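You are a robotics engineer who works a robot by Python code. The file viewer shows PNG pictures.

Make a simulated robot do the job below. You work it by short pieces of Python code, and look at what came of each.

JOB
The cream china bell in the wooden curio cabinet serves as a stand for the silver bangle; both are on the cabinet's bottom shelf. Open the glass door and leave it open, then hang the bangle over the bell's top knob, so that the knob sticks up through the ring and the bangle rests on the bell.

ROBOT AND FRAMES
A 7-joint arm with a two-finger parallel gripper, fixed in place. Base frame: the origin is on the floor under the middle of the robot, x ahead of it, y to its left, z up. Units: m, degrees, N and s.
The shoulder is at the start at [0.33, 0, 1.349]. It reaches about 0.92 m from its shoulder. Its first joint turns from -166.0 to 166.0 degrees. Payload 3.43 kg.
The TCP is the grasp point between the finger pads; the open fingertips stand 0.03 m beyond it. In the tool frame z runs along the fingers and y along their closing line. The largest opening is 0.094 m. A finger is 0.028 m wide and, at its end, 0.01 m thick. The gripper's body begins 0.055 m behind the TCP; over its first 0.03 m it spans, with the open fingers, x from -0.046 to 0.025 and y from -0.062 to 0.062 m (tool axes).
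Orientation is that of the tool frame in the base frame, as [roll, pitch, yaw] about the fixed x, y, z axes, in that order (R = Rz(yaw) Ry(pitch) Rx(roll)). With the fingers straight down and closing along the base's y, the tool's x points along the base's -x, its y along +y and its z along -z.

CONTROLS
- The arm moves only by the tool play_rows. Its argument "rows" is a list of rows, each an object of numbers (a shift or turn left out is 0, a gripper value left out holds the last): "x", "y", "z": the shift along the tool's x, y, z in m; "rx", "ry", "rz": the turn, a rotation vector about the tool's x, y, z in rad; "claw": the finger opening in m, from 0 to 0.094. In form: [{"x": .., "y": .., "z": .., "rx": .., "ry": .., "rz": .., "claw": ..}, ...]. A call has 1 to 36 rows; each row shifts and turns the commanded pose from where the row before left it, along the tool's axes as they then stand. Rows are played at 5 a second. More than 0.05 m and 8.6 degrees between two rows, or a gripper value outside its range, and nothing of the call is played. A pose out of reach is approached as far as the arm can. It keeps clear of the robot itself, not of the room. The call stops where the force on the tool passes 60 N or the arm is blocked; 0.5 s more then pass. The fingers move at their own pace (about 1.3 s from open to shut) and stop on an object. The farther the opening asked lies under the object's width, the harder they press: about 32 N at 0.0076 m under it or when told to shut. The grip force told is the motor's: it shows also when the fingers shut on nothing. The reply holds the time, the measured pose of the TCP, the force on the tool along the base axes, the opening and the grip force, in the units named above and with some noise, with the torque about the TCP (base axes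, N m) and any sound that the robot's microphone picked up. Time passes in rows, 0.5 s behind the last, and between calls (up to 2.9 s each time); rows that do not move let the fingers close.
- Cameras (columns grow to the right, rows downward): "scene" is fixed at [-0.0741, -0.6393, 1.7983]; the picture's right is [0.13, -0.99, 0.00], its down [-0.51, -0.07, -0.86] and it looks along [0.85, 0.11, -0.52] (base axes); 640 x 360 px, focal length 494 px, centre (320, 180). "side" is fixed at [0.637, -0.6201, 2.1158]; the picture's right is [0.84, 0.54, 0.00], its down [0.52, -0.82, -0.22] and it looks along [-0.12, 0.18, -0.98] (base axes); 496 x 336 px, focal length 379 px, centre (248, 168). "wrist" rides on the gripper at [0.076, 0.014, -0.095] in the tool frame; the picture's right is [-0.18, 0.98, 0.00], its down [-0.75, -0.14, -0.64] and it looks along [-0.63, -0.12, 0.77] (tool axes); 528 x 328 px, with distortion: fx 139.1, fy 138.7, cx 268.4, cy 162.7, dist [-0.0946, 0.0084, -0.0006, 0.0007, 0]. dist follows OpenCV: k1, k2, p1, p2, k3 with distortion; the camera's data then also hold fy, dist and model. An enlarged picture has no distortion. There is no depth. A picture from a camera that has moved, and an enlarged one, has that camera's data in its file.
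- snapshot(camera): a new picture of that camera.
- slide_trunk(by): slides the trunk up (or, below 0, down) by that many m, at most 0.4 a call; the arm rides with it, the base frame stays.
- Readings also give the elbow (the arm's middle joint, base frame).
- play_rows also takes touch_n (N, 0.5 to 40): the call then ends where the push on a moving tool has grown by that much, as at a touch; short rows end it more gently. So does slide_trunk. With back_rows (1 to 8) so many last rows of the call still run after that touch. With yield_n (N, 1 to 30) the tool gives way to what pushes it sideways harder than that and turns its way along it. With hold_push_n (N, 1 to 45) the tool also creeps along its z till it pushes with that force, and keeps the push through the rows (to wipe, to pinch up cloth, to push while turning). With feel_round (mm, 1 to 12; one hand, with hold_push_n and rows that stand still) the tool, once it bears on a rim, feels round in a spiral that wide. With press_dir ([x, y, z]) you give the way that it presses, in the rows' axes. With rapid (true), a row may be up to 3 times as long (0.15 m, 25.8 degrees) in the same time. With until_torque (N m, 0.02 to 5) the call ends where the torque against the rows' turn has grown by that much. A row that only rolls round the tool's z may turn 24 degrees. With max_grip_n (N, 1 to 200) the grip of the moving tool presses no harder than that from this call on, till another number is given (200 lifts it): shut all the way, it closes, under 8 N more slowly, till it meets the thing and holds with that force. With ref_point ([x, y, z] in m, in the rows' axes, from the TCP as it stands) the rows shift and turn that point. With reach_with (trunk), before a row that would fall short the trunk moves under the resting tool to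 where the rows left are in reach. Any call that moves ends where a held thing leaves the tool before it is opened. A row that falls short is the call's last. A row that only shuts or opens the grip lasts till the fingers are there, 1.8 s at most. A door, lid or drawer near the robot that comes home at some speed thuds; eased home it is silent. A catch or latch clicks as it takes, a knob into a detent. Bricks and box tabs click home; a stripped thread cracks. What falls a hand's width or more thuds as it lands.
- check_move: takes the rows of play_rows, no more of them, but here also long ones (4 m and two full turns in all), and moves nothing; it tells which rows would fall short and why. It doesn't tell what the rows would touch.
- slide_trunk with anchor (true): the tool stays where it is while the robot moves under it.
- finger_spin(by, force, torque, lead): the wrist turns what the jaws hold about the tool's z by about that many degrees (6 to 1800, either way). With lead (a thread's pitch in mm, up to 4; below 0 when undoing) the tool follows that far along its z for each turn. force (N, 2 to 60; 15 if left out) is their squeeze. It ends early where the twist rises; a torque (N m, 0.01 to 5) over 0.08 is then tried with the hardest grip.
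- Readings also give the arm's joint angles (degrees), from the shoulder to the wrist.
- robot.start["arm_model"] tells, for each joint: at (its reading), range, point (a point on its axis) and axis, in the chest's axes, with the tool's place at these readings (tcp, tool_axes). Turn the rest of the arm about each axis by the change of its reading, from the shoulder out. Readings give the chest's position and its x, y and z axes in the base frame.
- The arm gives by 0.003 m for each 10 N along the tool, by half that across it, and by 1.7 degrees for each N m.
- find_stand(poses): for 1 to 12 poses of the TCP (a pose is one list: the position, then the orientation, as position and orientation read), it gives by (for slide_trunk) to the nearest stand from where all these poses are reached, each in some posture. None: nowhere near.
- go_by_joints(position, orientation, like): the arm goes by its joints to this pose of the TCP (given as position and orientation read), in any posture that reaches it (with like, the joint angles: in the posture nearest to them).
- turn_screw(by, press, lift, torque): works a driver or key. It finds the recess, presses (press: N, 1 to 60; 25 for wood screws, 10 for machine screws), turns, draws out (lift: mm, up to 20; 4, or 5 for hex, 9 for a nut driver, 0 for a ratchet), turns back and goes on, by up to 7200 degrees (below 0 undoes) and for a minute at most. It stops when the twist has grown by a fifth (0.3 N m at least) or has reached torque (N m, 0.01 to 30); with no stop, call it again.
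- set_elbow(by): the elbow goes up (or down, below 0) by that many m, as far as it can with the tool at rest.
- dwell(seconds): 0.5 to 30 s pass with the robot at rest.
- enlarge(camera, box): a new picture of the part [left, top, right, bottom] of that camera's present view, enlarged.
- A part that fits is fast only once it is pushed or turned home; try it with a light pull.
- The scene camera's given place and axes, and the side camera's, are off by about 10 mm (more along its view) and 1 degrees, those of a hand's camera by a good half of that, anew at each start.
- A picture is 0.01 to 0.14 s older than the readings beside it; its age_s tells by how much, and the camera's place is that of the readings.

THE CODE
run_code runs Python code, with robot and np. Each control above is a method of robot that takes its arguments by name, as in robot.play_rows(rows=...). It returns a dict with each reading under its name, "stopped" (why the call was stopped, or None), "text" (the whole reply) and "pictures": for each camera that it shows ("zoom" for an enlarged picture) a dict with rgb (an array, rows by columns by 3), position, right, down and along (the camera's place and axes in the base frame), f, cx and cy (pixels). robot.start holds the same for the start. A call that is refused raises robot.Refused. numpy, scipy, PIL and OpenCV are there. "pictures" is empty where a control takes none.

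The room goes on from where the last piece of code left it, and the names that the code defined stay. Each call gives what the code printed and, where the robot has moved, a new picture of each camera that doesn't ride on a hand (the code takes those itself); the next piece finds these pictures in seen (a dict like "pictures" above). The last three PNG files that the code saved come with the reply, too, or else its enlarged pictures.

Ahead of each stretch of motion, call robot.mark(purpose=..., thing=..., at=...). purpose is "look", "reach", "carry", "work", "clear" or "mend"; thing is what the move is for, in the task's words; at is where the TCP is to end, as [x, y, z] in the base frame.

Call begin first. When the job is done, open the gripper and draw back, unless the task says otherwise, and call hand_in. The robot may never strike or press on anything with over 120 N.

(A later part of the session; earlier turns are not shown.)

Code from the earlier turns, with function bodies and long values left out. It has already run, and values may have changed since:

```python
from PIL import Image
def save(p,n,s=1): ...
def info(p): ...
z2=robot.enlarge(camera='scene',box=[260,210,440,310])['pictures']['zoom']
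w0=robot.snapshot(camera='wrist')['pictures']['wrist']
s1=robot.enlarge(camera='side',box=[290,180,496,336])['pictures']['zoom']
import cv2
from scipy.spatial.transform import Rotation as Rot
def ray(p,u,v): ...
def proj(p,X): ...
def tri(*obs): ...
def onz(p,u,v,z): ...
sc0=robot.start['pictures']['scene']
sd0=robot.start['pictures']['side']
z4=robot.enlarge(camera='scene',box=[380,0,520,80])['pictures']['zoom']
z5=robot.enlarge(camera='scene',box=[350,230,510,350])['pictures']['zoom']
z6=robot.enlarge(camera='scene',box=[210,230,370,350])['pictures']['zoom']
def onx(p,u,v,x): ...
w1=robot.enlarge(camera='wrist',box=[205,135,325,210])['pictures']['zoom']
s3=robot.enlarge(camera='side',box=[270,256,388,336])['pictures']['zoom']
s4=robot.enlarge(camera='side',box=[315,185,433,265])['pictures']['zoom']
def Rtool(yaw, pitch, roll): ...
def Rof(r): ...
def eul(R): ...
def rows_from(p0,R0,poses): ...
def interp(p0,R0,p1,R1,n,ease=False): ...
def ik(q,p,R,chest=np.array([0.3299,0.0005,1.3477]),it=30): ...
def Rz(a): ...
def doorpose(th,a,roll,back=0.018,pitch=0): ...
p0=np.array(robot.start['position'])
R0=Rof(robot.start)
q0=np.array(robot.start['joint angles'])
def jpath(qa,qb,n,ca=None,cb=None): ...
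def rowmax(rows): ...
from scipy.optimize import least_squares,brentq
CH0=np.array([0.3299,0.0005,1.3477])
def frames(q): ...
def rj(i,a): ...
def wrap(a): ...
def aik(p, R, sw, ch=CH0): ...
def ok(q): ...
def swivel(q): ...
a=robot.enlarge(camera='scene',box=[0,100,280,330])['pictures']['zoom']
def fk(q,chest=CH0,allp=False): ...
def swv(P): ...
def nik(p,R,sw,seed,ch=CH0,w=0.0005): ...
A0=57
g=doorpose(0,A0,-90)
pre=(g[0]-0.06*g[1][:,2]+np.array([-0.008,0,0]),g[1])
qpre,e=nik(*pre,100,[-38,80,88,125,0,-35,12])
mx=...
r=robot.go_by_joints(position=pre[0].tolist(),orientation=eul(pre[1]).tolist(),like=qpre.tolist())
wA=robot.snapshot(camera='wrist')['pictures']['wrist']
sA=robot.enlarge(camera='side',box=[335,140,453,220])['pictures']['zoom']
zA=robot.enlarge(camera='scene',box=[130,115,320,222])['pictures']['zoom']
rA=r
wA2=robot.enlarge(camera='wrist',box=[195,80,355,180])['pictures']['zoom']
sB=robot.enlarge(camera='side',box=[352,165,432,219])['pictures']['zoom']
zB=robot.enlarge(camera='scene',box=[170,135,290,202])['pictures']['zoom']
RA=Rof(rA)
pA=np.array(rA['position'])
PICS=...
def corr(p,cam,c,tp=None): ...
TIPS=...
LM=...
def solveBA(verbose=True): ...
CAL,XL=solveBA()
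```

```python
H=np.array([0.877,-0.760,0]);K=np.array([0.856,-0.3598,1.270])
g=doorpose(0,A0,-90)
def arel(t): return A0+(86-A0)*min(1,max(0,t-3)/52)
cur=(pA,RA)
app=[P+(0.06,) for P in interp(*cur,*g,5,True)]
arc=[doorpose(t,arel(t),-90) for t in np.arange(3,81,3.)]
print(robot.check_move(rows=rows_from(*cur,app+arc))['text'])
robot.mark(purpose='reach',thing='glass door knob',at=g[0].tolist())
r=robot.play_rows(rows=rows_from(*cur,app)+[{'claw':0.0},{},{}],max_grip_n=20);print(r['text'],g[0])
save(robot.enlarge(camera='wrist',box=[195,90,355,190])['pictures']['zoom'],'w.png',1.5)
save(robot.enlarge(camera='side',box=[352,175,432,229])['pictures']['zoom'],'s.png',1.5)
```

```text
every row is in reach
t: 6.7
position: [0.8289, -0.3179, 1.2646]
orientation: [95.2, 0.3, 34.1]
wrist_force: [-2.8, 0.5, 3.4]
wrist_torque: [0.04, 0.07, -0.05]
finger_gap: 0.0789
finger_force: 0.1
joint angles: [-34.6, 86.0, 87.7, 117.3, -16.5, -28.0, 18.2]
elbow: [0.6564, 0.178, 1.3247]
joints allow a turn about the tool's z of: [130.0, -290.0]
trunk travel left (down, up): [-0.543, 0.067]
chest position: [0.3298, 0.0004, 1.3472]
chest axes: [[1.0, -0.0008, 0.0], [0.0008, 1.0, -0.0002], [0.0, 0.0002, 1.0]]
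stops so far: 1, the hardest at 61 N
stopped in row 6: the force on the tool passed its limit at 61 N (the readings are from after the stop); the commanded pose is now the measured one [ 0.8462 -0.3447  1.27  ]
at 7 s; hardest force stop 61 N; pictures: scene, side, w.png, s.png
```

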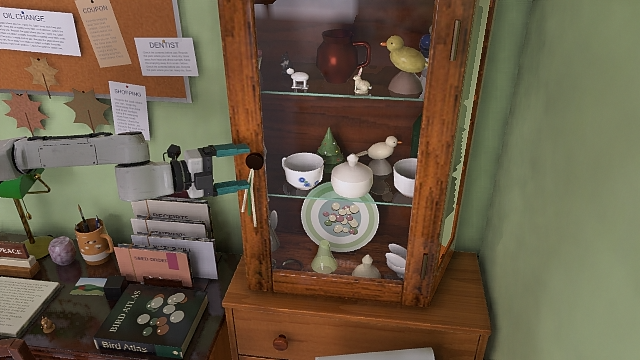

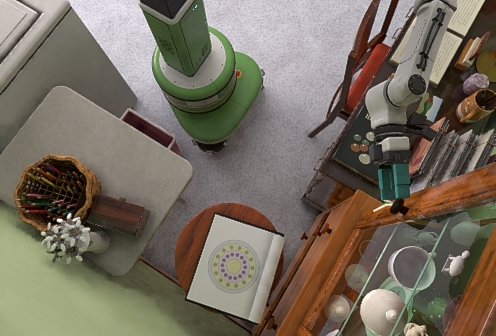

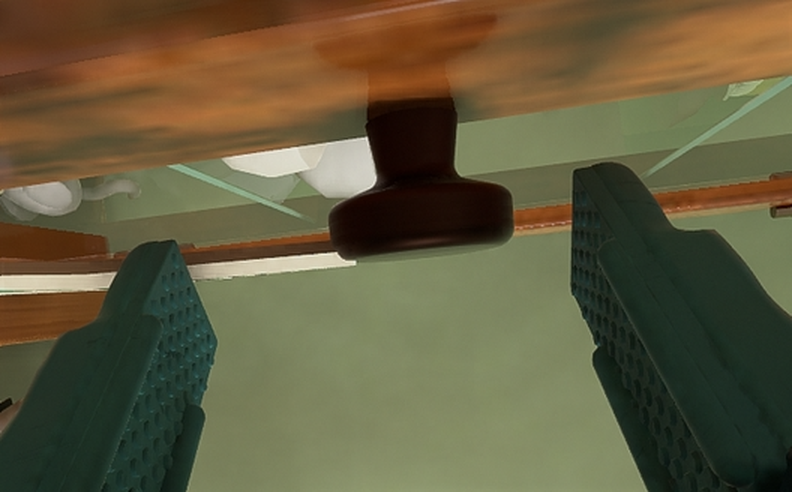

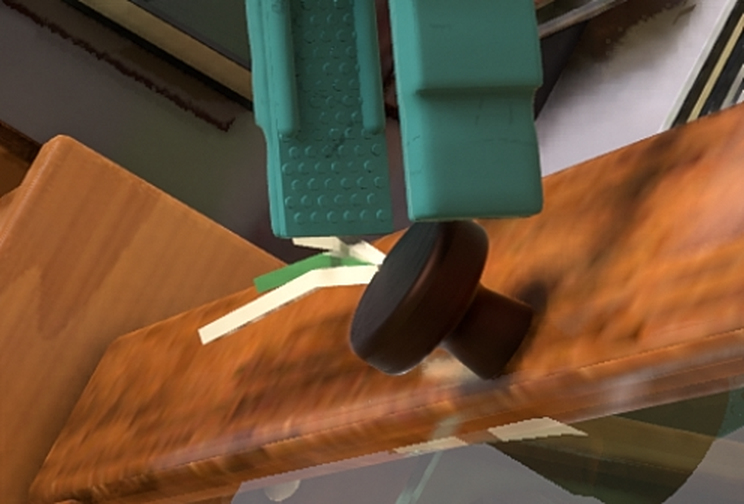

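```python
cur=(np.array(r['position']),Rof(r));qc=np.array(r['joint angles'])
def Rx(a): return Rot.from_euler('x',a,degrees=True).as_matrix()
def dpose(th,a,gam,back=0.020):
    R=Rz(th)@Rx(gam)@Rtool(-a,0,-90);return H+Rz(th)@(K-H)-back*R[:,2],R
for a_,gam in ((45,80),(50,75),(35,80),(20,85)):
    ps=[dpose(0,56,20,0.075),dpose(0,(56+a_)/2,50,0.075),dpose(0,a_,gam,0.06),dpose(0,a_,gam)]+[dpose(t,a_,gam) for t in np.arange(3,61,3.)]
    print(a_,gam,robot.check_move(rows=rows_from(*cur,ps))['text'])
    q=qc.copy()
    for i,P in enumerate(ps):
        q,e=nik(*P,60,q,w=0.00003)
        if i in (1,3,7,11,15,19,21):print('   ',i,q.round(0),round(e,4))
zC=robot.enlarge(camera='scene',box=[190,140,330,232])['pictures']['zoom'];save(zC,'zC.png',2)
```

```text
45 80 would fall short: row 23, 24 (row 23: joint 3, 6 at its end (1 is at the shoulder); short by 0.007 m and 1.0 degrees; another posture of the arm reaches the last pose; with reach_with the robot looks for a place from which the rows are in reach)
    1 [-23. 124.  96. 108. -69. -43.  56.] 0.0
    3 [ -3. 120. 104.  91. -73. -68.  80.] 0.0
    7 [  6. 121. 102.  96. -74. -85.  62.] 0.0
    11 [  19.  119.  104.   92.  -80. -100.   47.] 0.0
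    15 [  34.  117.  108.   79.  -86. -110.   37.] 0.0
    19 [  52.  115.  120.   56.  -95. -115.   34.] 0.0
    21 [  65.  113.  137.   39. -106. -115.   38.] 0.0
50 75 every row is in reach
    1 [-24. 124.  96. 107. -74. -40.  61.] 0.0
    3 [ -6. 120. 104.  90. -79. -61.  82.] 0.0
    7 [  2. 121. 101.  97. -77. -78.  61.] 0.0
    11 [ 15. 121. 102.  95. -81. -93.  44.] 0.0
    15 [  31.  118.  106.   84.  -86. -104.   32.] 0.0
    19 [  47.  114.  111.   63.  -90. -113.   27.] 0.0
    21 [  57.  112.  118.   48.  -94. -115.   28.] 0.0
35 80 would fall short: row 22, 23, 24 (row 22: joint 3, 6 at its end (1 is at the shoulder); short by 0.023 m and 4.0 degrees; no clear posture reaches the last pose from here; it does with the tool turned by [-5.0, -17.0, -24.0] degrees about the base axes; with reach_with the robot looks for a place from which the rows are in reach)
    1 [-20. 123.  95. 112. -60. -50.  47.] 0.0
    3 [ -1. 119. 104.  96. -60. -74.  70.] 0.0
    7 [  9. 119. 104.  98. -65. -93.  56.] 0.0
    11 [  23.  117.  106.   92.  -72. -108.   45.] 0.0
    15 [  40.  117.  115.   76.  -83. -115.   37.] 0.0
    19 [  62.  117.  140.   50. -103. -115.   38.] 0.0
    21 [  69.  114.  147.   40. -109. -115.   39.] 0.0226
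20 85 would fall short: row 22, 23, 24 (row 22: joint 6 at its end (1 is at the shoulder); short by 0.009 m and 1.0 degrees; no clear posture reaches the last pose from here; with reach_with the robot looks for a place from which the rows are in reach)
    1 [-16. 123.  96. 115. -51. -61.  37.] 0.0
    3 [  4. 116. 107. 100. -44. -87.  65.] 0.0
    7 [  16.  115.  108.   99.  -53. -107.   56.] 0.0
    11 [  33.  118.  117.   89.  -69. -115.   46.] 0.0
    15 [  54.  120.  138.   70.  -90. -115.   42.] 0.0
    19 [  65.  116.  147.   53. -101. -115.   42.] 0.0454
    21 [  68.  114.  147.   46. -103. -115.   41.] 0.0795
at 7 s; pictures: scene, side, zC.png
```

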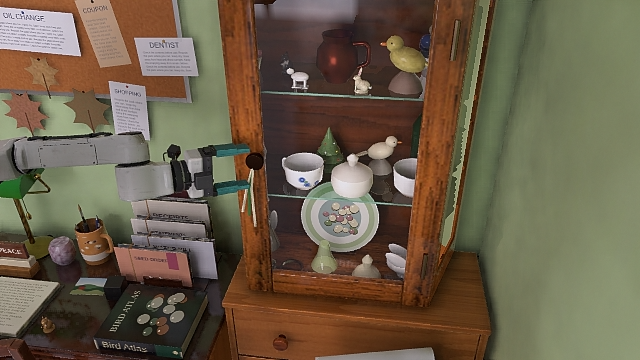

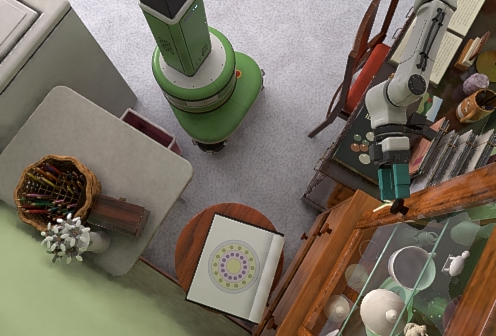

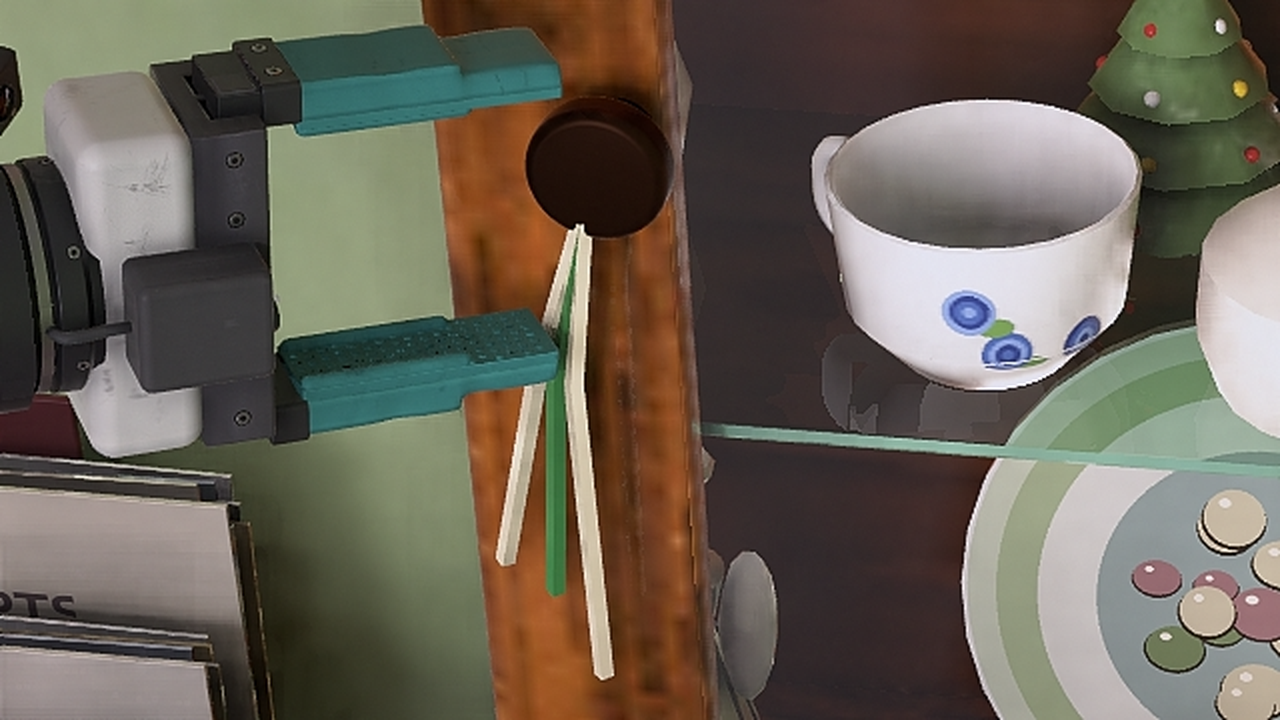

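```python
AA,GG=45,78
from scipy.spatial.transform import RotationSpline
from scipy.interpolate import CubicSpline
def smooth(way,step=0.02,ang=6.5,ends=True):
    P=np.array([w[0] for w in way]);Rs=Rot.from_matrix([w[1] for w in way])
    d=[max(np.linalg.norm(P[i+1]-P[i])/step,np.degrees((Rs[i].inv()*Rs[i+1]).magnitude())/ang,0.3) for i in range(len(way)-1)]
    s=np.r_[0,np.cumsum(d)];cs=CubicSpline(s,P,bc_type='natural');rs=RotationSpline(s,Rs)
    n=int(np.ceil(s[-1]*1.15));t=np.arange(1,n+1)/n;t=0.6*t+0.4*t*t*(3-2*t)
    return [(cs(u*s[-1]),rs(u*s[-1]).as_matrix()) for u in t]
CMD=cur
def play(poses,extra=(),**kw):
    global CMD,r
    rows=rows_from(*CMD[:2],poses)+list(extra)
    r=robot.play_rows(rows=rows,**kw)
    if r['stopped'] or 'commanded pose is now' in r['text'] or 'yield_n' in kw or 'hold_push_n' in kw: CMD=(np.array(r['position']),Rof(r))
    elif poses: CMD=poses[-1][:2]
    print(r['text']);return r
path=smooth([cur,dpose(0,54,12,0.068),dpose(0,49,48,0.070),dpose(0,AA,GG,0.048)])
print(len(path),rowmax(rows_from(*cur,path)))
robot.mark(purpose='mend',thing='glass door knob',at=dpose(0,AA,GG)[0].tolist())
play([P+(0.07,) for P in path]);print(CMD[0],eul(CMD[1]))
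wB=robot.enlarge(camera='wrist',box=[195,85,355,185])['pictures']['zoom'];save(wB,'w.png',2)
print('knob predicted at',2*proj(corr(wB,2,CAL),K))
save(robot.enlarge(camera='scene',box=[180,95,330,200])['pictures']['zoom'],'z.png',1.5)
```

```text
14 (np.float64(0.011948528419503264), np.float64(6.562707657860685))
t: 10.0
position: [0.8222, -0.3519, 1.3022]
orientation: [163.1, -43.8, 11.8]
wrist_force: [-0.3, -0.2, -0.4]
wrist_torque: [0.04, 0.02, -0.01]
finger_gap: 0.07
finger_force: 0.0
joint angles: [-7.5, 111.8, 89.6, 95.7, -66.2, -78.8, 81.6]
elbow: [0.6722, 0.0096, 1.4893]
joints allow a turn about the tool's z of: [80.0, -290.0]
trunk travel left (down, up): [-0.543, 0.067]
chest position: [0.33, 0.0007, 1.3478]
chest axes: [[1.0, 0.0, -0.0002], [0.0, 1.0, 0.0], [0.0002, 0.0, 1.0]]
stops so far: 1, the hardest at 61 N
[ 0.8221 -0.3527  1.3032] [163.2692 -43.7612  11.7451]
knob predicted at [524.2148 343.6997]
at 10 s; pictures: scene, side, w.png, z.png
```

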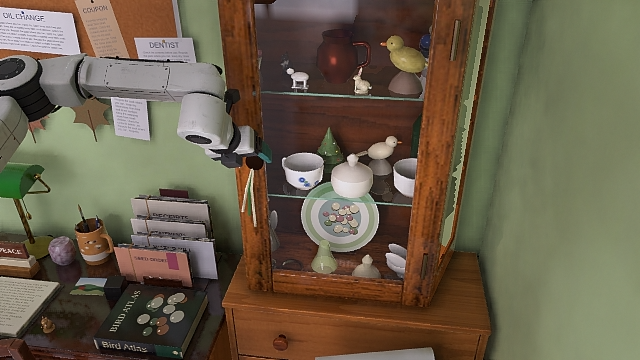

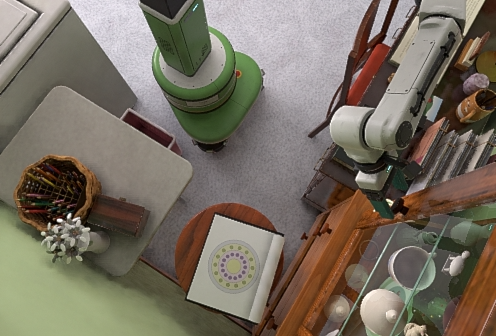

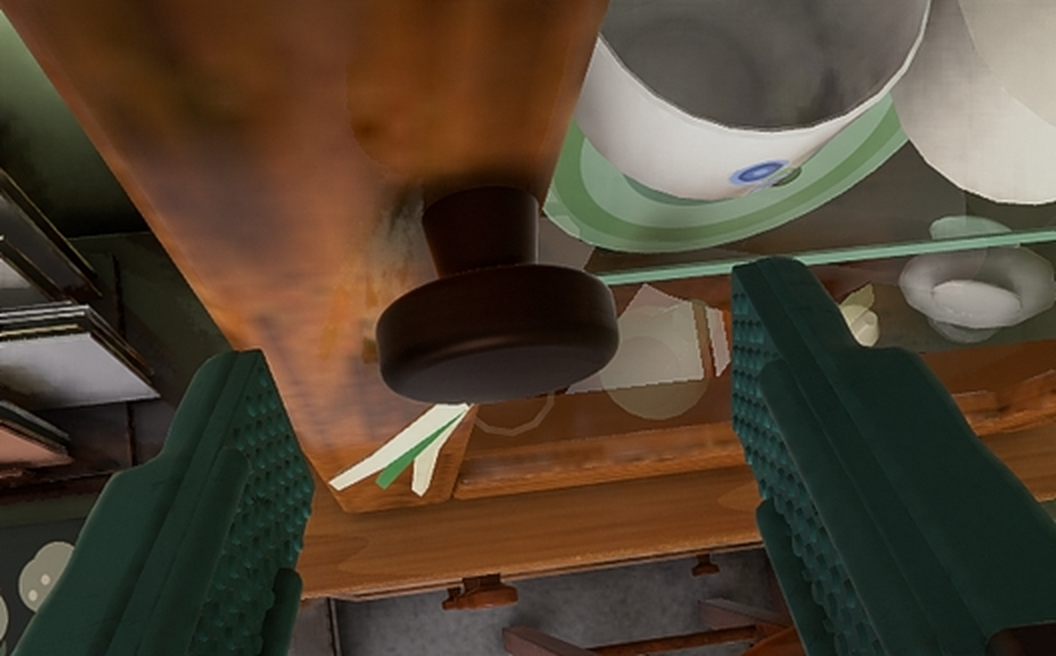

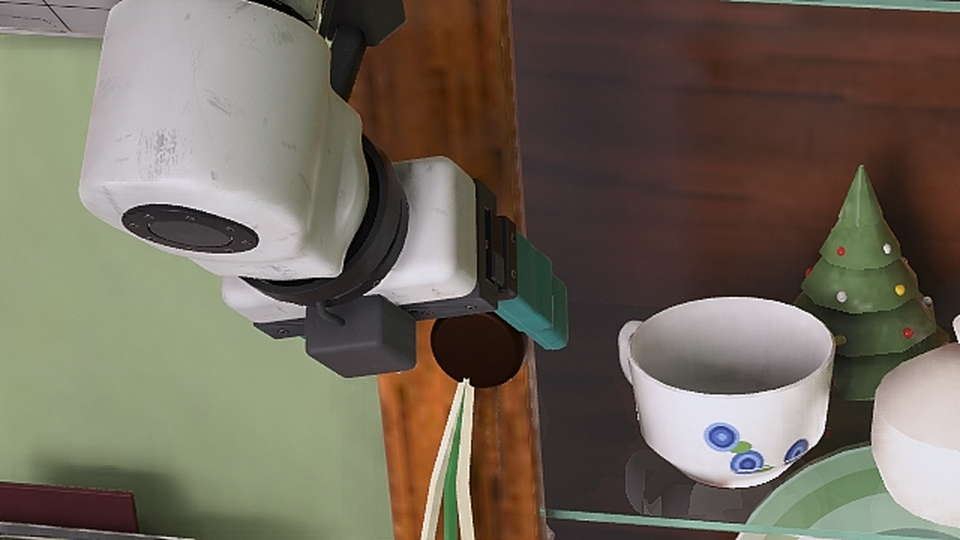

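```python
pB,RB=np.array(r['position']),Rof(r)
K=np.array([0.857,-0.3565,1.270]);H=np.array([0.878,-0.758,0])
g=dpose(0,AA,GG)
robot.mark(purpose='reach',thing='glass door knob',at=g[0].tolist())
play([P+(0.058,) for P in interp(*CMD,*g,6)],touch_n=6)
if not r['stopped']:
    play([],extra=[{'claw':0.0},{},{}],max_grip_n=30)
save(robot.enlarge(camera='wrist',box=[195,100,355,200])['pictures']['zoom'],'w.png',1.5)
```

```text
t: 11.6
position: [0.8442, -0.3533, 1.2833]
orientation: [163.2, -43.6, 11.7]
wrist_force: [-0.6, 0.1, 0.9]
wrist_torque: [-0.01, 0.03, -0.01]
finger_gap: 0.058
finger_force: 0.0
joint angles: [-7.1, 106.3, 88.0, 93.1, -61.5, -79.6, 84.8]
elbow: [0.6863, 0.0055, 1.4511]
joints allow a turn about the tool's z of: [90.0, -360.0]
trunk travel left (down, up): [-0.543, 0.067]
chest position: [0.3301, 0.0007, 1.3481]
chest axes: [[1.0, 0.0, -0.0003], [0.0, 1.0, 0.0], [0.0003, 0.0, 1.0]]
stops so far: 1, the hardest at 61 N
t: 13.0
position: [0.8436, -0.3541, 1.283]
orientation: [163.2, -43.6, 11.6]
wrist_force: [1.0, -2.3, 1.0]
mean force: [0.35, -1.61, 0.59]
wrist_torque: [0.03, 0.0, -0.01]
finger_gap: 0.0414
finger_force: 32.1
joint angles: [-7.1, 106.3, 87.9, 93.0, -61.5, -79.6, 85.0]
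elbow: [0.6886, 0.0062, 1.4539]
joints allow a turn about the tool's z of: [90.0, -360.0]
trunk travel left (down, up): [-0.543, 0.067]
chest position: [0.33, 0.0005, 1.3481]
chest axes: [[1.0, -0.0001, -0.0002], [0.0001, 1.0, 0.0001], [0.0002, -0.0001, 1.0]]
stops so far: 1, the hardest at 61 N
at 13 s; pictures: scene, side, w.png
```

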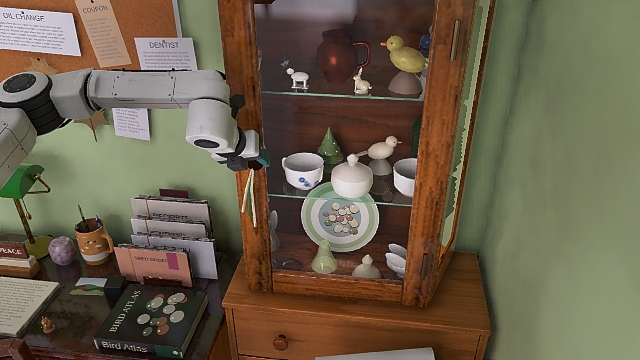

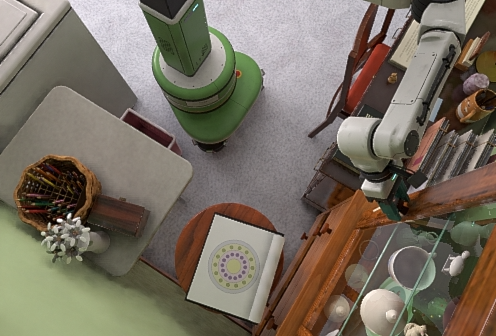

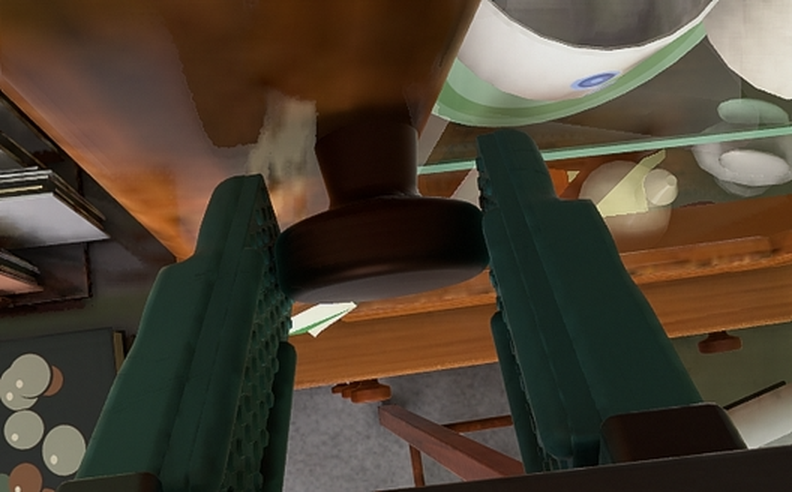

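```python
def turned(P,th): return H+Rz(th)@(P[0]-H),Rz(th)@P[1]
G0=CMD
robot.mark(purpose='work',thing='glass door',at=turned(G0,48)[0].tolist())
ths=np.cumsum([.3,.5,.6,.8,1,1.2,1.5,1.5,1.5,1.5,1.5,1.5,1.5,1.3,1,.8])
play([turned(G0,t) for t in ths],yield_n=6)
print(ths[-1],turned(G0,ths[-1])[0],eul(turned(G0,ths[-1])[1]))
save(robot.enlarge(camera='wrist',box=[195,100,355,200])['pictures']['zoom'],'w.png',1.5)
save(robot.enlarge(camera='scene',box=[350,230,510,350])['pictures']['zoom'],'z.png',2)
```

```text
t: 16.7
position: [0.721, -0.3823, 1.2836]
orientation: [163.0, -43.7, 29.4]
wrist_force: [-0.6, -0.9, 0.3]
wrist_torque: [0.05, -0.07, -0.35]
finger_gap: 0.0414
finger_force: 32.0
joint angles: [7.9, 108.1, 88.5, 98.2, -64.1, -104.7, 56.9]
elbow: [0.6725, -0.0876, 1.467]
joints allow a turn about the tool's z of: [120.0, -230.0]
trunk travel left (down, up): [-0.543, 0.067]
chest position: [0.3299, 0.0007, 1.3481]
chest axes: [[1.0, 0.0, -0.0001], [0.0, 1.0, 0.0], [0.0001, 0.0, 1.0]]
stops so far: 1, the hardest at 61 N
18.0 [ 0.7196 -0.3842  1.2838] [163.2692 -43.7612  29.7451]
at 17 s; pictures: scene, side, w.png, z.png
```

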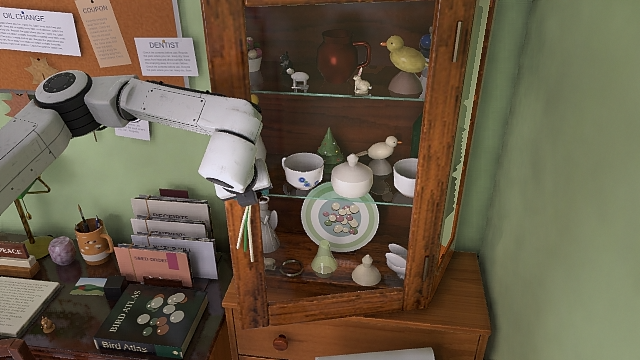

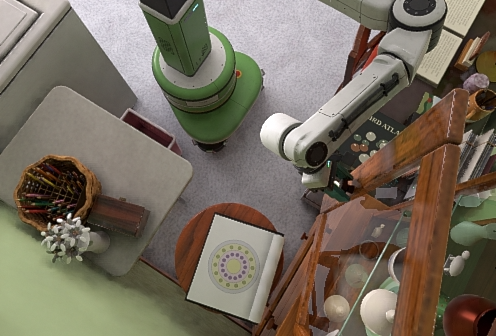

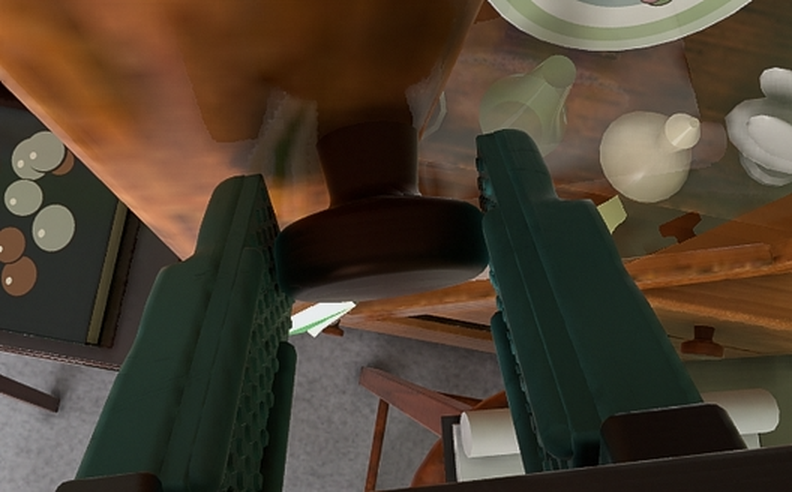

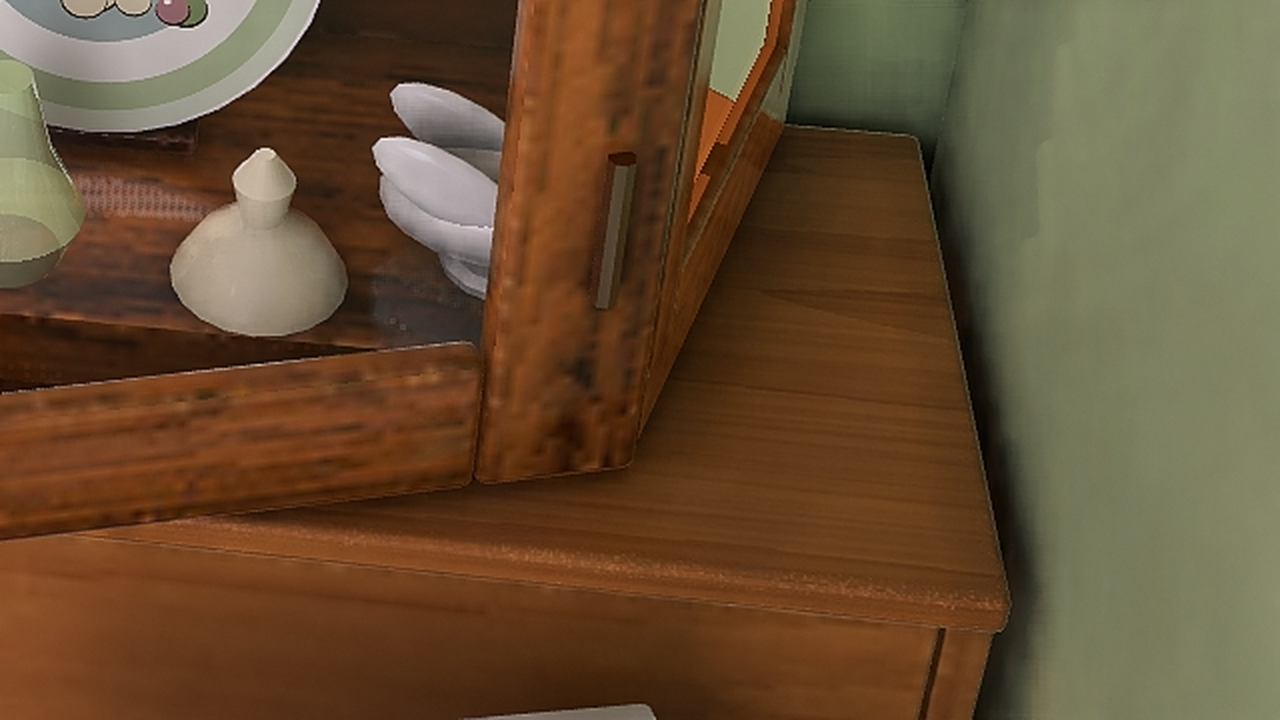

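```python
C=lambda p,cam:corr(p,cam,CAL)
print('roll end',tri((C(w1,2),239,57),(C(s1,1),33,122)))
print('roll end R',tri((C(z5,0),324,353),(C(sd0,1),262,324)))
print('flowers',tri((C(w0,2),140,72),(C(sd0,1),64,238)))
print('basket',tri((C(w0,2),150,15),(C(sd0,1),52,190)))
print('box',tri((C(w0,2),189,65),(C(sd0,1),120,213)))
print('table corner',tri((C(w0,2),252,76),(C(sd0,1),192,165)))
H=np.array([0.881,-0.788,0]);TH=16.6
Gm=(np.array([0.8436,-0.3541,1.283]),G0[1])
print(turned(Gm,TH)[0],CMD[0])
ps=[turned(Gm,t) for t in np.arange(18,62,2.)]
print(robot.check_move(rows=rows_from(*CMD,ps))['text'])
```

```text
roll end (array([ 0.6873, -0.5182,  0.8215]), [0.0029, 0.0029])
roll end R (array([ 0.7755, -0.7877,  0.8247]), [0.0027, 0.0027])
flowers (array([ 0.1406, -0.8643,  0.9857]), [0.0024, 0.0024])
basket (array([-0.0379, -0.7846,  0.8792]), [0.0005, 0.0005])
box (array([ 0.1718, -0.7375,  0.8124]), [0.0044, 0.0044])
table corner (array([ 0.2863, -0.4626,  0.7872]), [0.0023, 0.0023])
[ 0.7212 -0.3829  1.283 ] [ 0.721  -0.3823  1.2836]
would fall short: row 20, 21, 22 (row 20: joint 3, 6 at its end (1 is at the shoulder); short by 0.008 m and 1.0 degrees; no clear posture reaches the last pose from here; it does with the tool turned by [-7.0, -21.0, -21.0] degrees about the base axes; with reach_with the robot looks for a place from which the rows are in reach)
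at 17 s; pictures: scene, side
```

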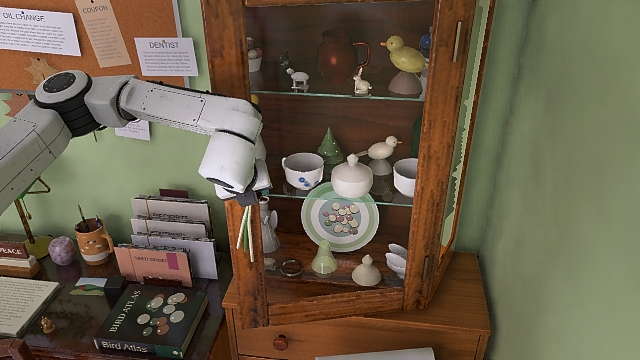

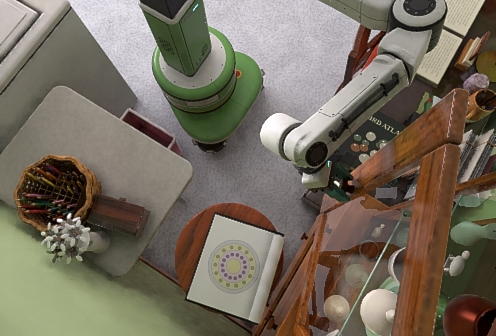

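```python
def doordist(X,th):
    L=(np.atleast_2d(X)-H)@Rz(th)
    dx=np.maximum(np.maximum(0-L[:,0],L[:,0]-0.022),0);dy=np.maximum(np.maximum(-L[:,1],L[:,1]-0.480),0)
    return np.hypot(dx,dy)
def armclear(q,th,ch=CH0):
    P=fk(q,ch,True)[2];t=np.linspace(0,1,25)[:,None]
    return round(float(doordist(np.r_[P[3]*(1-t)+P[4]*t,P[4]*(1-t)+P[7]*t],th).min()),3)
qc=np.array(r['joint angles']);print('now',armclear(qc,TH),swv(fk(qc,allp=True)[2]))
for sw in (70,55,40):
    q=qc.copy()
    for t in (22,28,34,40,46,52):
        q,e=nik(*turned(Gm,t),sw,q,w=0.00003);print(sw,t,q.round(0),round(e,4),round(swv(fk(q,allp=True)[2])),armclear(q,t))
sD=robot.enlarge(camera='side',box=[240,20,496,215])['pictures']['zoom']
im=cv2.resize(np.ascontiguousarray(sD['rgb']).astype(np.uint8),None,fx=2,fy=2,interpolation=cv2.INTER_CUBIC)
P=fk(qc,allp=True)[2]
for X in (P[3],P[4],(P[4]+P[7])/2,P[7],P[5]):
    u=2*proj(C(sD,1),X);rr=2*sD['f']*0.04/((X-sD['position'])@sD['along']);cv2.circle(im,tuple(int(v) for v in u),int(rr),(255,0,0),1)
Image.fromarray(im).save('s.png')
```

```text
now 0.1 77.85652065056787
70 22 [  15.  113.   95.   96.  -72. -105.   48.] 0.0 70 0.081
70 28 [  23.  112.   96.   91.  -74. -111.   41.] 0.0 70 0.057
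70 34 [  31.  112.   99.   83.  -78. -115.   36.] 0.0 69 0.037
70 40 [  41.  114.  107.   74.  -85. -115.   32.] 0.0 63 0.027
70 46 [  51.  115.  117.   61.  -92. -115.   30.] 0.0 55 0.025
70 52 [  64.  114.  131.   44. -102. -115.   33.] 0.0 44 0.032
55 22 [ 18. 123. 107.  95. -81. -94.  45.] 0.0 55 0.094
55 28 [  26.  122.  109.   90.  -85. -100.   39.] 0.0 55 0.071
55 34 [  34.  120.  111.   83.  -88. -105.   34.] 0.0 55 0.05
55 40 [  42.  118.  114.   74.  -91. -110.   31.] 0.0 55 0.035
55 46 [  51.  115.  117.   61.  -93. -115.   30.] 0.0 55 0.025
55 52 [  64.  114.  131.   44. -102. -115.   33.] 0.0 44 0.032
40 22 [ 18. 124. 108.  95. -82. -93.  45.] 0.0 54 0.095
40 28 [ 26. 124. 112.  90. -87. -98.  39.] 0.0 52 0.074
40 34 [  36.  124.  117.   83.  -93. -101.   35.] 0.0 49 0.058
40 40 [  46.  124.  126.   74. -100. -103.   32.] 0.0 43 0.049
40 46 [  56.  121.  132.   61. -105. -107.   32.] 0.0 40 0.041
40 52 [  65.  115.  136.   44. -106. -113.   34.] 0.0 40 0.035
at 17 s; pictures: s.png
```

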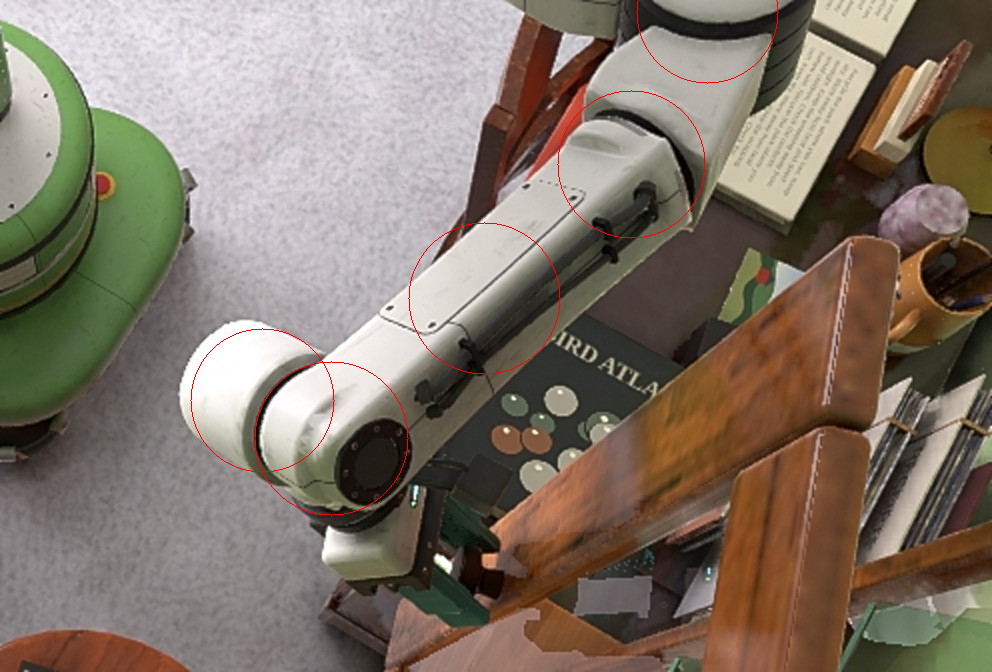

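```python
def boxpts(x0,x1,y0,y1,z0,z1,s=0.006):
    g=np.stack(np.meshgrid(*[np.linspace(a,b,max(2,int(abs(b-a)/s)+1)) for a,b in ((x0,x1),(y0,y1),(z0,z1))],indexing='ij'),-1)
    m=np.ones(g.shape[:3],bool);m[1:-1,1:-1,1:-1]=False;return g[m]
def fingers(gap):
    h=gap/2;return np.vstack([np.r_[boxpts(-.014,.014,s*h,s*(h+.011),0.002,.03,.003),boxpts(-.015,.015,s*h,s*(h+.017),-.055,.002)] for s in (1,-1)])
BODY=np.r_[boxpts(-.026,.026,-.062,.062,-.105,-.055),boxpts(-.052,-.02,-.018,.018,-.092,-.055),boxpts(-.04,.04,-.04,.04,-.245,-.105,.01),boxpts(.05,.105,-.006,.036,-.128,-.083)]
def W(P,pts): return P[0]+pts@P[1].T
def cabdist(X):
    dx=np.maximum(0.90-X[:,0],0);dy=np.maximum(X[:,1]+0.306,0);return np.hypot(dx,dy)
def pushpose(th,yaw,off=0.0,rad=0.448,z=1.29,pitch=40,gap=0.02):
    R=Rtool(yaw,pitch,0);L=(fingers(gap)@R.T)@Rz(th);i=L[:,0].argmin()
    return H+Rz(th)@np.array([0.022+off-L[i,0],rad-L[i,1],z]),R
T1=22
G1=turned(Gm,T1)
def dl(n,t,z): return H+Rz(T1)@np.array([n,t,z])
way=[G1,(G1[0]-0.035*G1[1][:,2]+[0,0,0.008],G1[1]),(dl(-0.066,0.50,1.335),Rtool(-15,44,-6)),(dl(-0.005,0.555,1.325),Rtool(-52,42,0)),(dl(0.06,0.53,1.305),Rtool(-78,41,0)),pushpose(T1,-86,0.018)]
trans=smooth(way,step=0.025,ang=7)
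pth=np.r_[np.arange(22,88,3.),88]
push=[pushpose(t,-86+(t-22)/66*21,z=1.29-(t-22)/66*0.0) for t in pth]
print(len(trans),rowmax(rows_from(*G1,trans)))
q=qc.copy()
for i,P in enumerate(trans):
    q,e=nik(*P,72,q,w=0.00003);gap=0.07 if i<6 else max(0.02,0.07-0.012*(i-6))
    X=W(P,np.r_[fingers(gap),BODY]);kn=H+Rz(T1)@(K-H)
    print(i,P[0],q.round(0),round(e,4),'arm',armclear(q,T1),'door',doordist(X,T1).min().round(3),'knob',(np.linalg.norm(X-kn,axis=1).min()-0.021).round(3),'cab',cabdist(X).min().round(3))
for t,P in list(zip(pth,push))[::2]:
    q,e=nik(*P,72,q,w=0.00003);print(t,P[0],q.round(0),round(e,4),armclear(q,t),doordist(W(P,BODY),t).min().round(3))
print(robot.check_move(rows=rows_from(*CMD,[G1]+trans+push[::2]))['text'])
```

```text
22 (np.float64(0.019145388243395473), np.float64(8.450910189192845))
0 [ 0.6749 -0.4021  1.2948] [  15.  113.   93.   95.  -71. -108.   49.] 0.0 arm 0.085 door 0.015 knob 0.012 cab 0.178
1 [ 0.6652 -0.404   1.3074] [  16.  114.   91.   95.  -72. -109.   48.] 0.0 arm 0.091 door 0.025 knob 0.017 cab 0.188
2 [ 0.6558 -0.4037  1.3189] [  16.  115.   90.   96.  -73. -110.   49.] 0.0 arm 0.098 door 0.033 knob 0.027 cab 0.198
3 [ 0.6477 -0.3998  1.3276] [  15.  116.   89.   98.  -74. -110.   51.] 0.0 arm 0.106 door 0.038 knob 0.035 cab 0.208
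4 [ 0.6413 -0.3921  1.3332] [  13.  116.   87.  102.  -74. -109.   54.] 0.0 arm 0.116 door 0.039 knob 0.04 cab 0.217
5 [ 0.6367 -0.3809  1.3359] [  10.  117.   85.  106.  -75. -106.   58.] 0.0 arm 0.127 door 0.037 knob 0.042 cab 0.227
6 [ 0.6339 -0.3671  1.3362] [   5.  118.   82.  112.  -75. -102.   64.] 0.0 arm 0.14 door 0.036 knob 0.044 cab 0.234
7 [ 0.6326 -0.3519  1.3352] [ -0. 118.  80. 117. -75. -97.  71.] 0.0 arm 0.153 door 0.036 knob 0.047 cab 0.23
8 [ 0.6325 -0.3367  1.3341] [ -6. 118.  77. 121. -75. -92.  77.] 0.0 arm 0.165 door 0.037 knob 0.052 cab 0.228
9 [ 0.634  -0.3222  1.3332] [-12. 118.  75. 125. -75. -86.  84.] 0.0 arm 0.173 door 0.039 knob 0.058 cab 0.226
10 [ 0.6377 -0.3086  1.3321] [-18. 118.  74. 128. -75. -79.  91.] 0.0 arm 0.177 door 0.041 knob 0.065 cab 0.224
11 [ 0.644  -0.2963  1.3306] [-24. 118.  73. 130. -75. -71.  99.] 0.0 arm 0.181 door 0.043 knob 0.071 cab 0.218
12 [ 0.6536 -0.2854  1.3285] [-31. 118.  74. 130. -76. -62. 108.] 0.0 arm 0.186 door 0.043 knob 0.075 cab 0.21
13 [ 0.6667 -0.2762  1.3254] [-36. 117.  76. 129. -79. -52. 120.] 0.0 arm 0.194 door 0.042 knob 0.077 cab 0.198
14 [ 0.6833 -0.269   1.3213] [-40. 116.  80. 126. -86. -42. 136.] 0.0 arm 0.205 door 0.041 knob 0.079 cab 0.183
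15 [ 0.7014 -0.265   1.3166] [-42. 115.  85. 122. -96. -35. 156.] 0.0 arm 0.219 door 0.04 knob 0.08 cab 0.168
16 [ 0.7189 -0.2656  1.3115] [-41. 103.  82. 117. -99. -43. 172.] 0.0 arm 0.23 door 0.035 knob 0.08 cab 0.152
17 [ 0.7342 -0.2714  1.3064] [-36.  89.  73. 115. -90. -58. 172.] 0.0215 arm 0.219 door 0.028 knob 0.076 cab 0.132
18 [ 0.7463 -0.2824  1.3016] [-34.  91.  76. 114. -90. -54. 172.] 0.0381 arm 0.205 door 0.02 knob 0.068 cab 0.113
19 [ 0.7555 -0.2964  1.2973] [-32.  93.  78. 112. -90. -50. 172.] 0.0483 arm 0.191 door 0.018 knob 0.059 cab 0.096
20 [ 0.7629 -0.3109  1.2934] [-30.  95.  81. 110. -90. -47. 172.] 0.0557 arm 0.177 door 0.017 knob 0.051 cab 0.082
21 [ 0.769  -0.3243  1.29  ] [-29.  97.  83. 109. -90. -44. 172.] 0.0624 arm 0.165 door 0.012 knob 0.046 cab 0.072
22.0 [ 0.7523 -0.331   1.29  ] [-28.  96.  82. 110. -90. -45. 172.] 0.0534 0.158 0.0
28.0 [ 0.7077 -0.3481  1.29  ] [-26.  93.  79. 112. -90. -49. 172.] 0.0209 0.172 0.0
34.0 [ 0.6652 -0.3697  1.29  ] [-25. 111.  92. 115. -99. -30. 168.] 0.0 0.181 0.0
40.0 [ 0.6252 -0.3956  1.29  ] [-19. 112.  89. 118. -86. -34. 148.] 0.0 0.167 0.001
46.0 [ 0.5881 -0.4254  1.29  ] [-11. 113.  87. 120. -77. -40. 132.] 0.0 0.155 0.003
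52.0 [ 0.5544 -0.4588  1.29  ] [ -2. 114.  87. 119. -71. -47. 121.] 0.0 0.148 0.006
58.0 [ 0.5245 -0.4955  1.29  ] [  7. 114.  87. 116. -68. -53. 114.] 0.0 0.145 0.008
64.0 [ 0.4985 -0.535   1.29  ] [ 16. 113.  89. 111. -66. -57. 110.] 0.0 0.144 0.01
70.0 [ 0.4768 -0.577   1.29  ] [ 24. 113.  91. 104. -65. -60. 108.] 0.0 0.145 0.012
76.0 [ 0.4597 -0.6209  1.29  ] [ 33. 112.  94.  95. -65. -62. 109.] 0.0 0.148 0.014
82.0 [ 0.4472 -0.6662  1.29  ] [ 40. 111.  96.  84. -65. -62. 111.] 0.0 0.151 0.016
88.0 [ 0.4396 -0.7125  1.29  ] [ 48. 109.  99.  72. -67. -61. 114.] 0.0 0.156 0.018
would fall short: row 19, 20, 21, 22, 23 (row 19: joint 7 at its end (1 is at the shoulder); short by 0.012 m and 3.0 degrees; another posture of the arm reaches the last pose; with reach_with the robot looks for a place from which the rows are in reach)
at 17 s; pictures: scene, side
```

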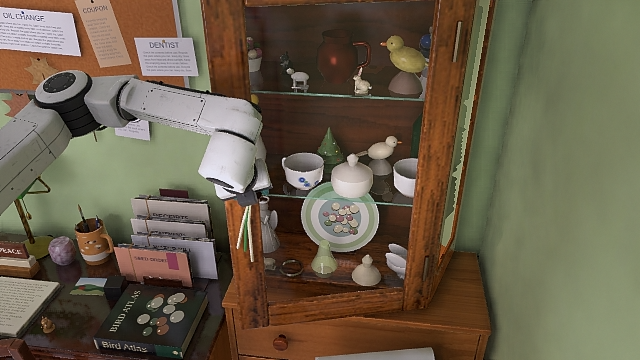

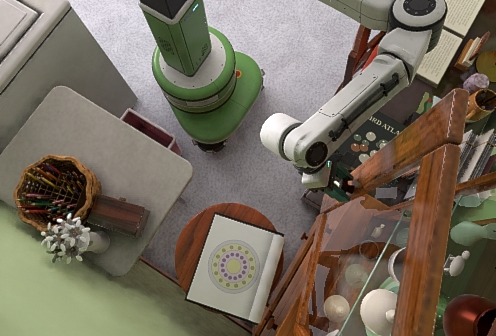

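```python
def pushpose(th,yaw,roll,off=0.0,rad=0.455,z=1.31,pitch=30,gap=0.02):
    R=Rtool(yaw,pitch,roll);L=(fingers(gap)@R.T)@Rz(th);tip=(R[:,2]*0.03)@Rz(th)
    t0=rad-tip[1];m=L[:,1]+t0<0.481
    return H+Rz(th)@np.array([0.022+off-L[m,0].min(),t0,z]),R
way=[G1,(G1[0]-0.035*G1[1][:,2]+[0,0,0.008],G1[1]),(dl(-0.066,0.50,1.335),Rtool(-15,41,-18)),(dl(-0.01,0.555,1.33),Rtool(-52,35,-32)),(dl(0.052,0.535,1.318),Rtool(-78,31,-44)),pushpose(T1,-86,-48,0.018)]
trans=smooth(way,step=0.025,ang=7)
pth=np.r_[np.arange(22,88,3.),88]
def PP(t): u=(t-22)/66;return pushpose(t,-86+u*21,-48+u*40,z=1.31-0.06*u)
push=[PP(t) for t in pth]
print(len(trans),rowmax(rows_from(*G1,trans)))
q=qc.copy()
for i,P in enumerate(trans):
    q,e=nik(*P,78,q,w=0.00003);gap=0.07 if i<6 else max(0.02,0.07-0.012*(i-6))
    X=W(P,np.r_[fingers(gap),BODY]);kn=H+Rz(T1)@(K-H)
    print(i,P[0],q.round(0),round(e,4),'arm',armclear(q,T1),'door',doordist(X,T1).min().round(3),'knob',(np.linalg.norm(X-kn,axis=1).min()-0.021).round(3),'cab',cabdist(X).min().round(3))
for t,P in list(zip(pth,push))[::3]:
    q,e=nik(*P,78,q,w=0.00003);print(t,P[0],q.round(0),round(e,4),armclear(q,t),doordist(W(P,BODY),t).min().round(3))
print(robot.check_move(rows=rows_from(*CMD,[G1]+trans+push[::3]))['text'])
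```

```text
18 (np.float64(0.02043456154010961), np.float64(8.070623801055186))
0 [ 0.6749 -0.4027  1.295 ] [  15.  109.   88.   96.  -67. -112.   50.] 0.0 arm 0.081 door 0.015 knob 0.012 cab 0.178
1 [ 0.6648 -0.4047  1.3081] [  16.  110.   87.   95.  -68. -114.   50.] 0.0 arm 0.087 door 0.025 knob 0.017 cab 0.188
2 [ 0.6548 -0.4026  1.3197] [  16.  111.   86.   97.  -69. -114.   50.] 0.0 arm 0.095 door 0.034 knob 0.028 cab 0.199
3 [ 0.6458 -0.394   1.328 ] [  14.  111.   84.  101.  -70. -114.   52.] 0.0 arm 0.107 door 0.037 knob 0.035 cab 0.211
4 [ 0.6386 -0.3794  1.3327] [  10.  112.   81.  108.  -69. -111.   55.] 0.0 arm 0.124 door 0.037 knob 0.039 cab 0.222
5 [ 0.6339 -0.3607  1.3347] [   4.  113.   78.  115.  -69. -107.   58.] 0.0 arm 0.145 door 0.04 knob 0.044 cab 0.233
6 [ 0.6321 -0.3407  1.3351] [  -3.  113.   75.  122.  -69. -100.   62.] 0.0 arm 0.168 door 0.046 knob 0.052 cab 0.232
7 [ 0.6338 -0.3215  1.335 ] [-11. 113.  72. 128. -68. -92.  66.] 0.0 arm 0.186 door 0.046 knob 0.06 cab 0.227
8 [ 0.6393 -0.304   1.3341] [-19. 113.  71. 132. -68. -82.  70.] 0.0 arm 0.195 door 0.04 knob 0.068 cab 0.221
9 [ 0.6493 -0.2891  1.3325] [-29. 113.  70. 134. -68. -69.  75.] 0.0 arm 0.203 door 0.038 knob 0.076 cab 0.213
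10 [ 0.6637 -0.2772  1.33  ] [-37. 112.  73. 134. -69. -54.  83.] 0.0 arm 0.213 door 0.037 knob 0.081 cab 0.202
11 [ 0.6821 -0.2692  1.3267] [-43. 111.  77. 130. -76. -40.  97.] 0.0 arm 0.225 door 0.037 knob 0.084 cab 0.186
12 [ 0.7019 -0.2661  1.3231] [-45. 108.  83. 124. -91. -29. 119.] 0.0 arm 0.241 door 0.033 knob 0.084 cab 0.168
13 [ 0.7207 -0.269   1.3196] [ -44.  106.   89.  119. -109.  -25.  142.] 0.0 arm 0.255 door 0.027 knob 0.081 cab 0.144
14 [ 0.7366 -0.2777  1.3165] [ -42.  104.   92.  114. -120.  -25.  157.] 0.0 arm 0.256 door 0.022 knob 0.075 cab 0.12
15 [ 0.7493 -0.2904  1.3139] [ -40.  103.   93.  111. -126.  -26.  164.] 0.0 arm 0.25 door 0.015 knob 0.067 cab 0.099
16 [ 0.7598 -0.3039  1.3118] [ -37.  102.   95.  107. -130.  -26.  168.] 0.0 arm 0.242 door 0.015 knob 0.06 cab 0.079
17 [ 0.7683 -0.3162  1.31  ] [ -34.  101.   95.  104. -133.  -27.  172.] 0.0 arm 0.235 door 0.018 knob 0.055 cab 0.063
22.0 [ 0.7516 -0.3229  1.31  ] [ -34.  102.   95.  107. -130.  -26.  167.] 0.0 0.222 0.027
31.0 [ 0.6826 -0.3487  1.3018] [ -31.  104.   91.  116. -100.  -23.  135.] 0.0 0.212 0.03
40.0 [ 0.618  -0.3855  1.2936] [-23. 107.  85. 125. -69. -32.  98.] 0.0 0.187 0.034
49.0 [ 0.5595 -0.4324  1.2855] [ -9. 108.  84. 129. -54. -47.  81.] 0.0 0.174 0.039
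58.0 [ 0.5091 -0.4885  1.2773] [  7. 107.  85. 126. -48. -59.  75.] 0.0 0.171 0.044
67.0 [ 0.4694 -0.5493  1.2691] [ 21. 106.  88. 117. -45. -66.  76.] 0.0 0.172 0.05
76.0 [ 0.4396 -0.6155  1.2609] [ 33. 105.  92. 105. -44. -69.  81.] 0.0 0.175 0.048
85.0 [ 0.4205 -0.6863  1.2527] [ 45. 103.  95.  88. -44. -67.  89.] 0.0 0.178 0.047
every row is in reach
at 17 s; pictures: scene, side
```

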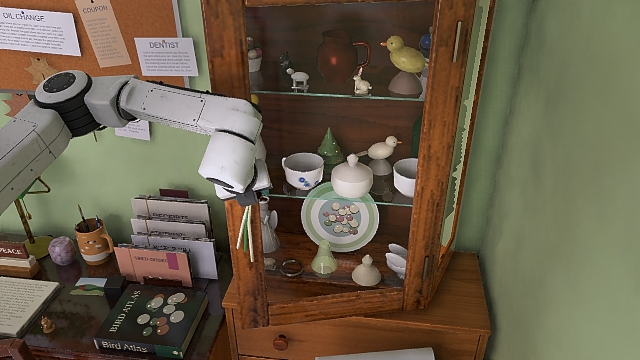

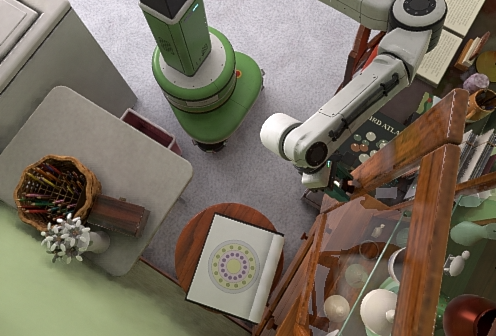

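```python
robot.mark(purpose='work',thing='glass door',at=G1[0].tolist())
play([turned(Gm,t) for t in (17.5,18.8,20.2,21.3,22)])
robot.mark(purpose='clear',thing='glass door knob',at=way[1][0].tolist())
play([],extra=[{'claw':0.07}])
save(robot.enlarge(camera='wrist',box=[195,100,355,200])['pictures']['zoom'],'w.png',1.5)
```

```text
t: 18.0
position: [0.6846, -0.3998, 1.2833]
orientation: [163.1, -43.7, 34.6]
wrist_force: [-0.1, 0.8, 2.4]
wrist_torque: [0.01, 0.04, 0.23]
finger_gap: 0.0414
finger_force: 32.0
joint angles: [14.6, 110.6, 92.1, 95.4, -69.2, -108.2, 48.7]
elbow: [0.6547, -0.1259, 1.4774]
joints allow a turn about the tool's z of: [120.0, -220.0]
trunk travel left (down, up): [-0.543, 0.067]
chest position: [0.3299, 0.0008, 1.3474]
chest axes: [[1.0, 0.0002, -0.0001], [-0.0002, 1.0, 0.0], [0.0001, 0.0, 1.0]]
stops so far: 1, the hardest at 61 N
t: 19.2
position: [0.6845, -0.4006, 1.2833]
orientation: [163.2, -43.7, 34.1]
wrist_force: [0.5, 0.7, 0.1]
mean force: [-0.64, 0.86, 0.68]
wrist_torque: [0.02, 0.01, 0.01]
finger_gap: 0.0703
finger_force: 0.1
joint angles: [14.6, 110.6, 92.1, 95.5, -69.1, -107.9, 49.0]
elbow: [0.6547, -0.1259, 1.4774]
joints allow a turn about the tool's z of: [120.0, -220.0]
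trunk travel left (down, up): [-0.543, 0.067]
chest position: [0.33, 0.0006, 1.3474]
chest axes: [[1.0, 0.0, -0.0002], [0.0, 1.0, 0.0001], [0.0002, -0.0001, 1.0]]
stops so far: 1, the hardest at 61 N
at 19 s; pictures: scene, side, w.png
```

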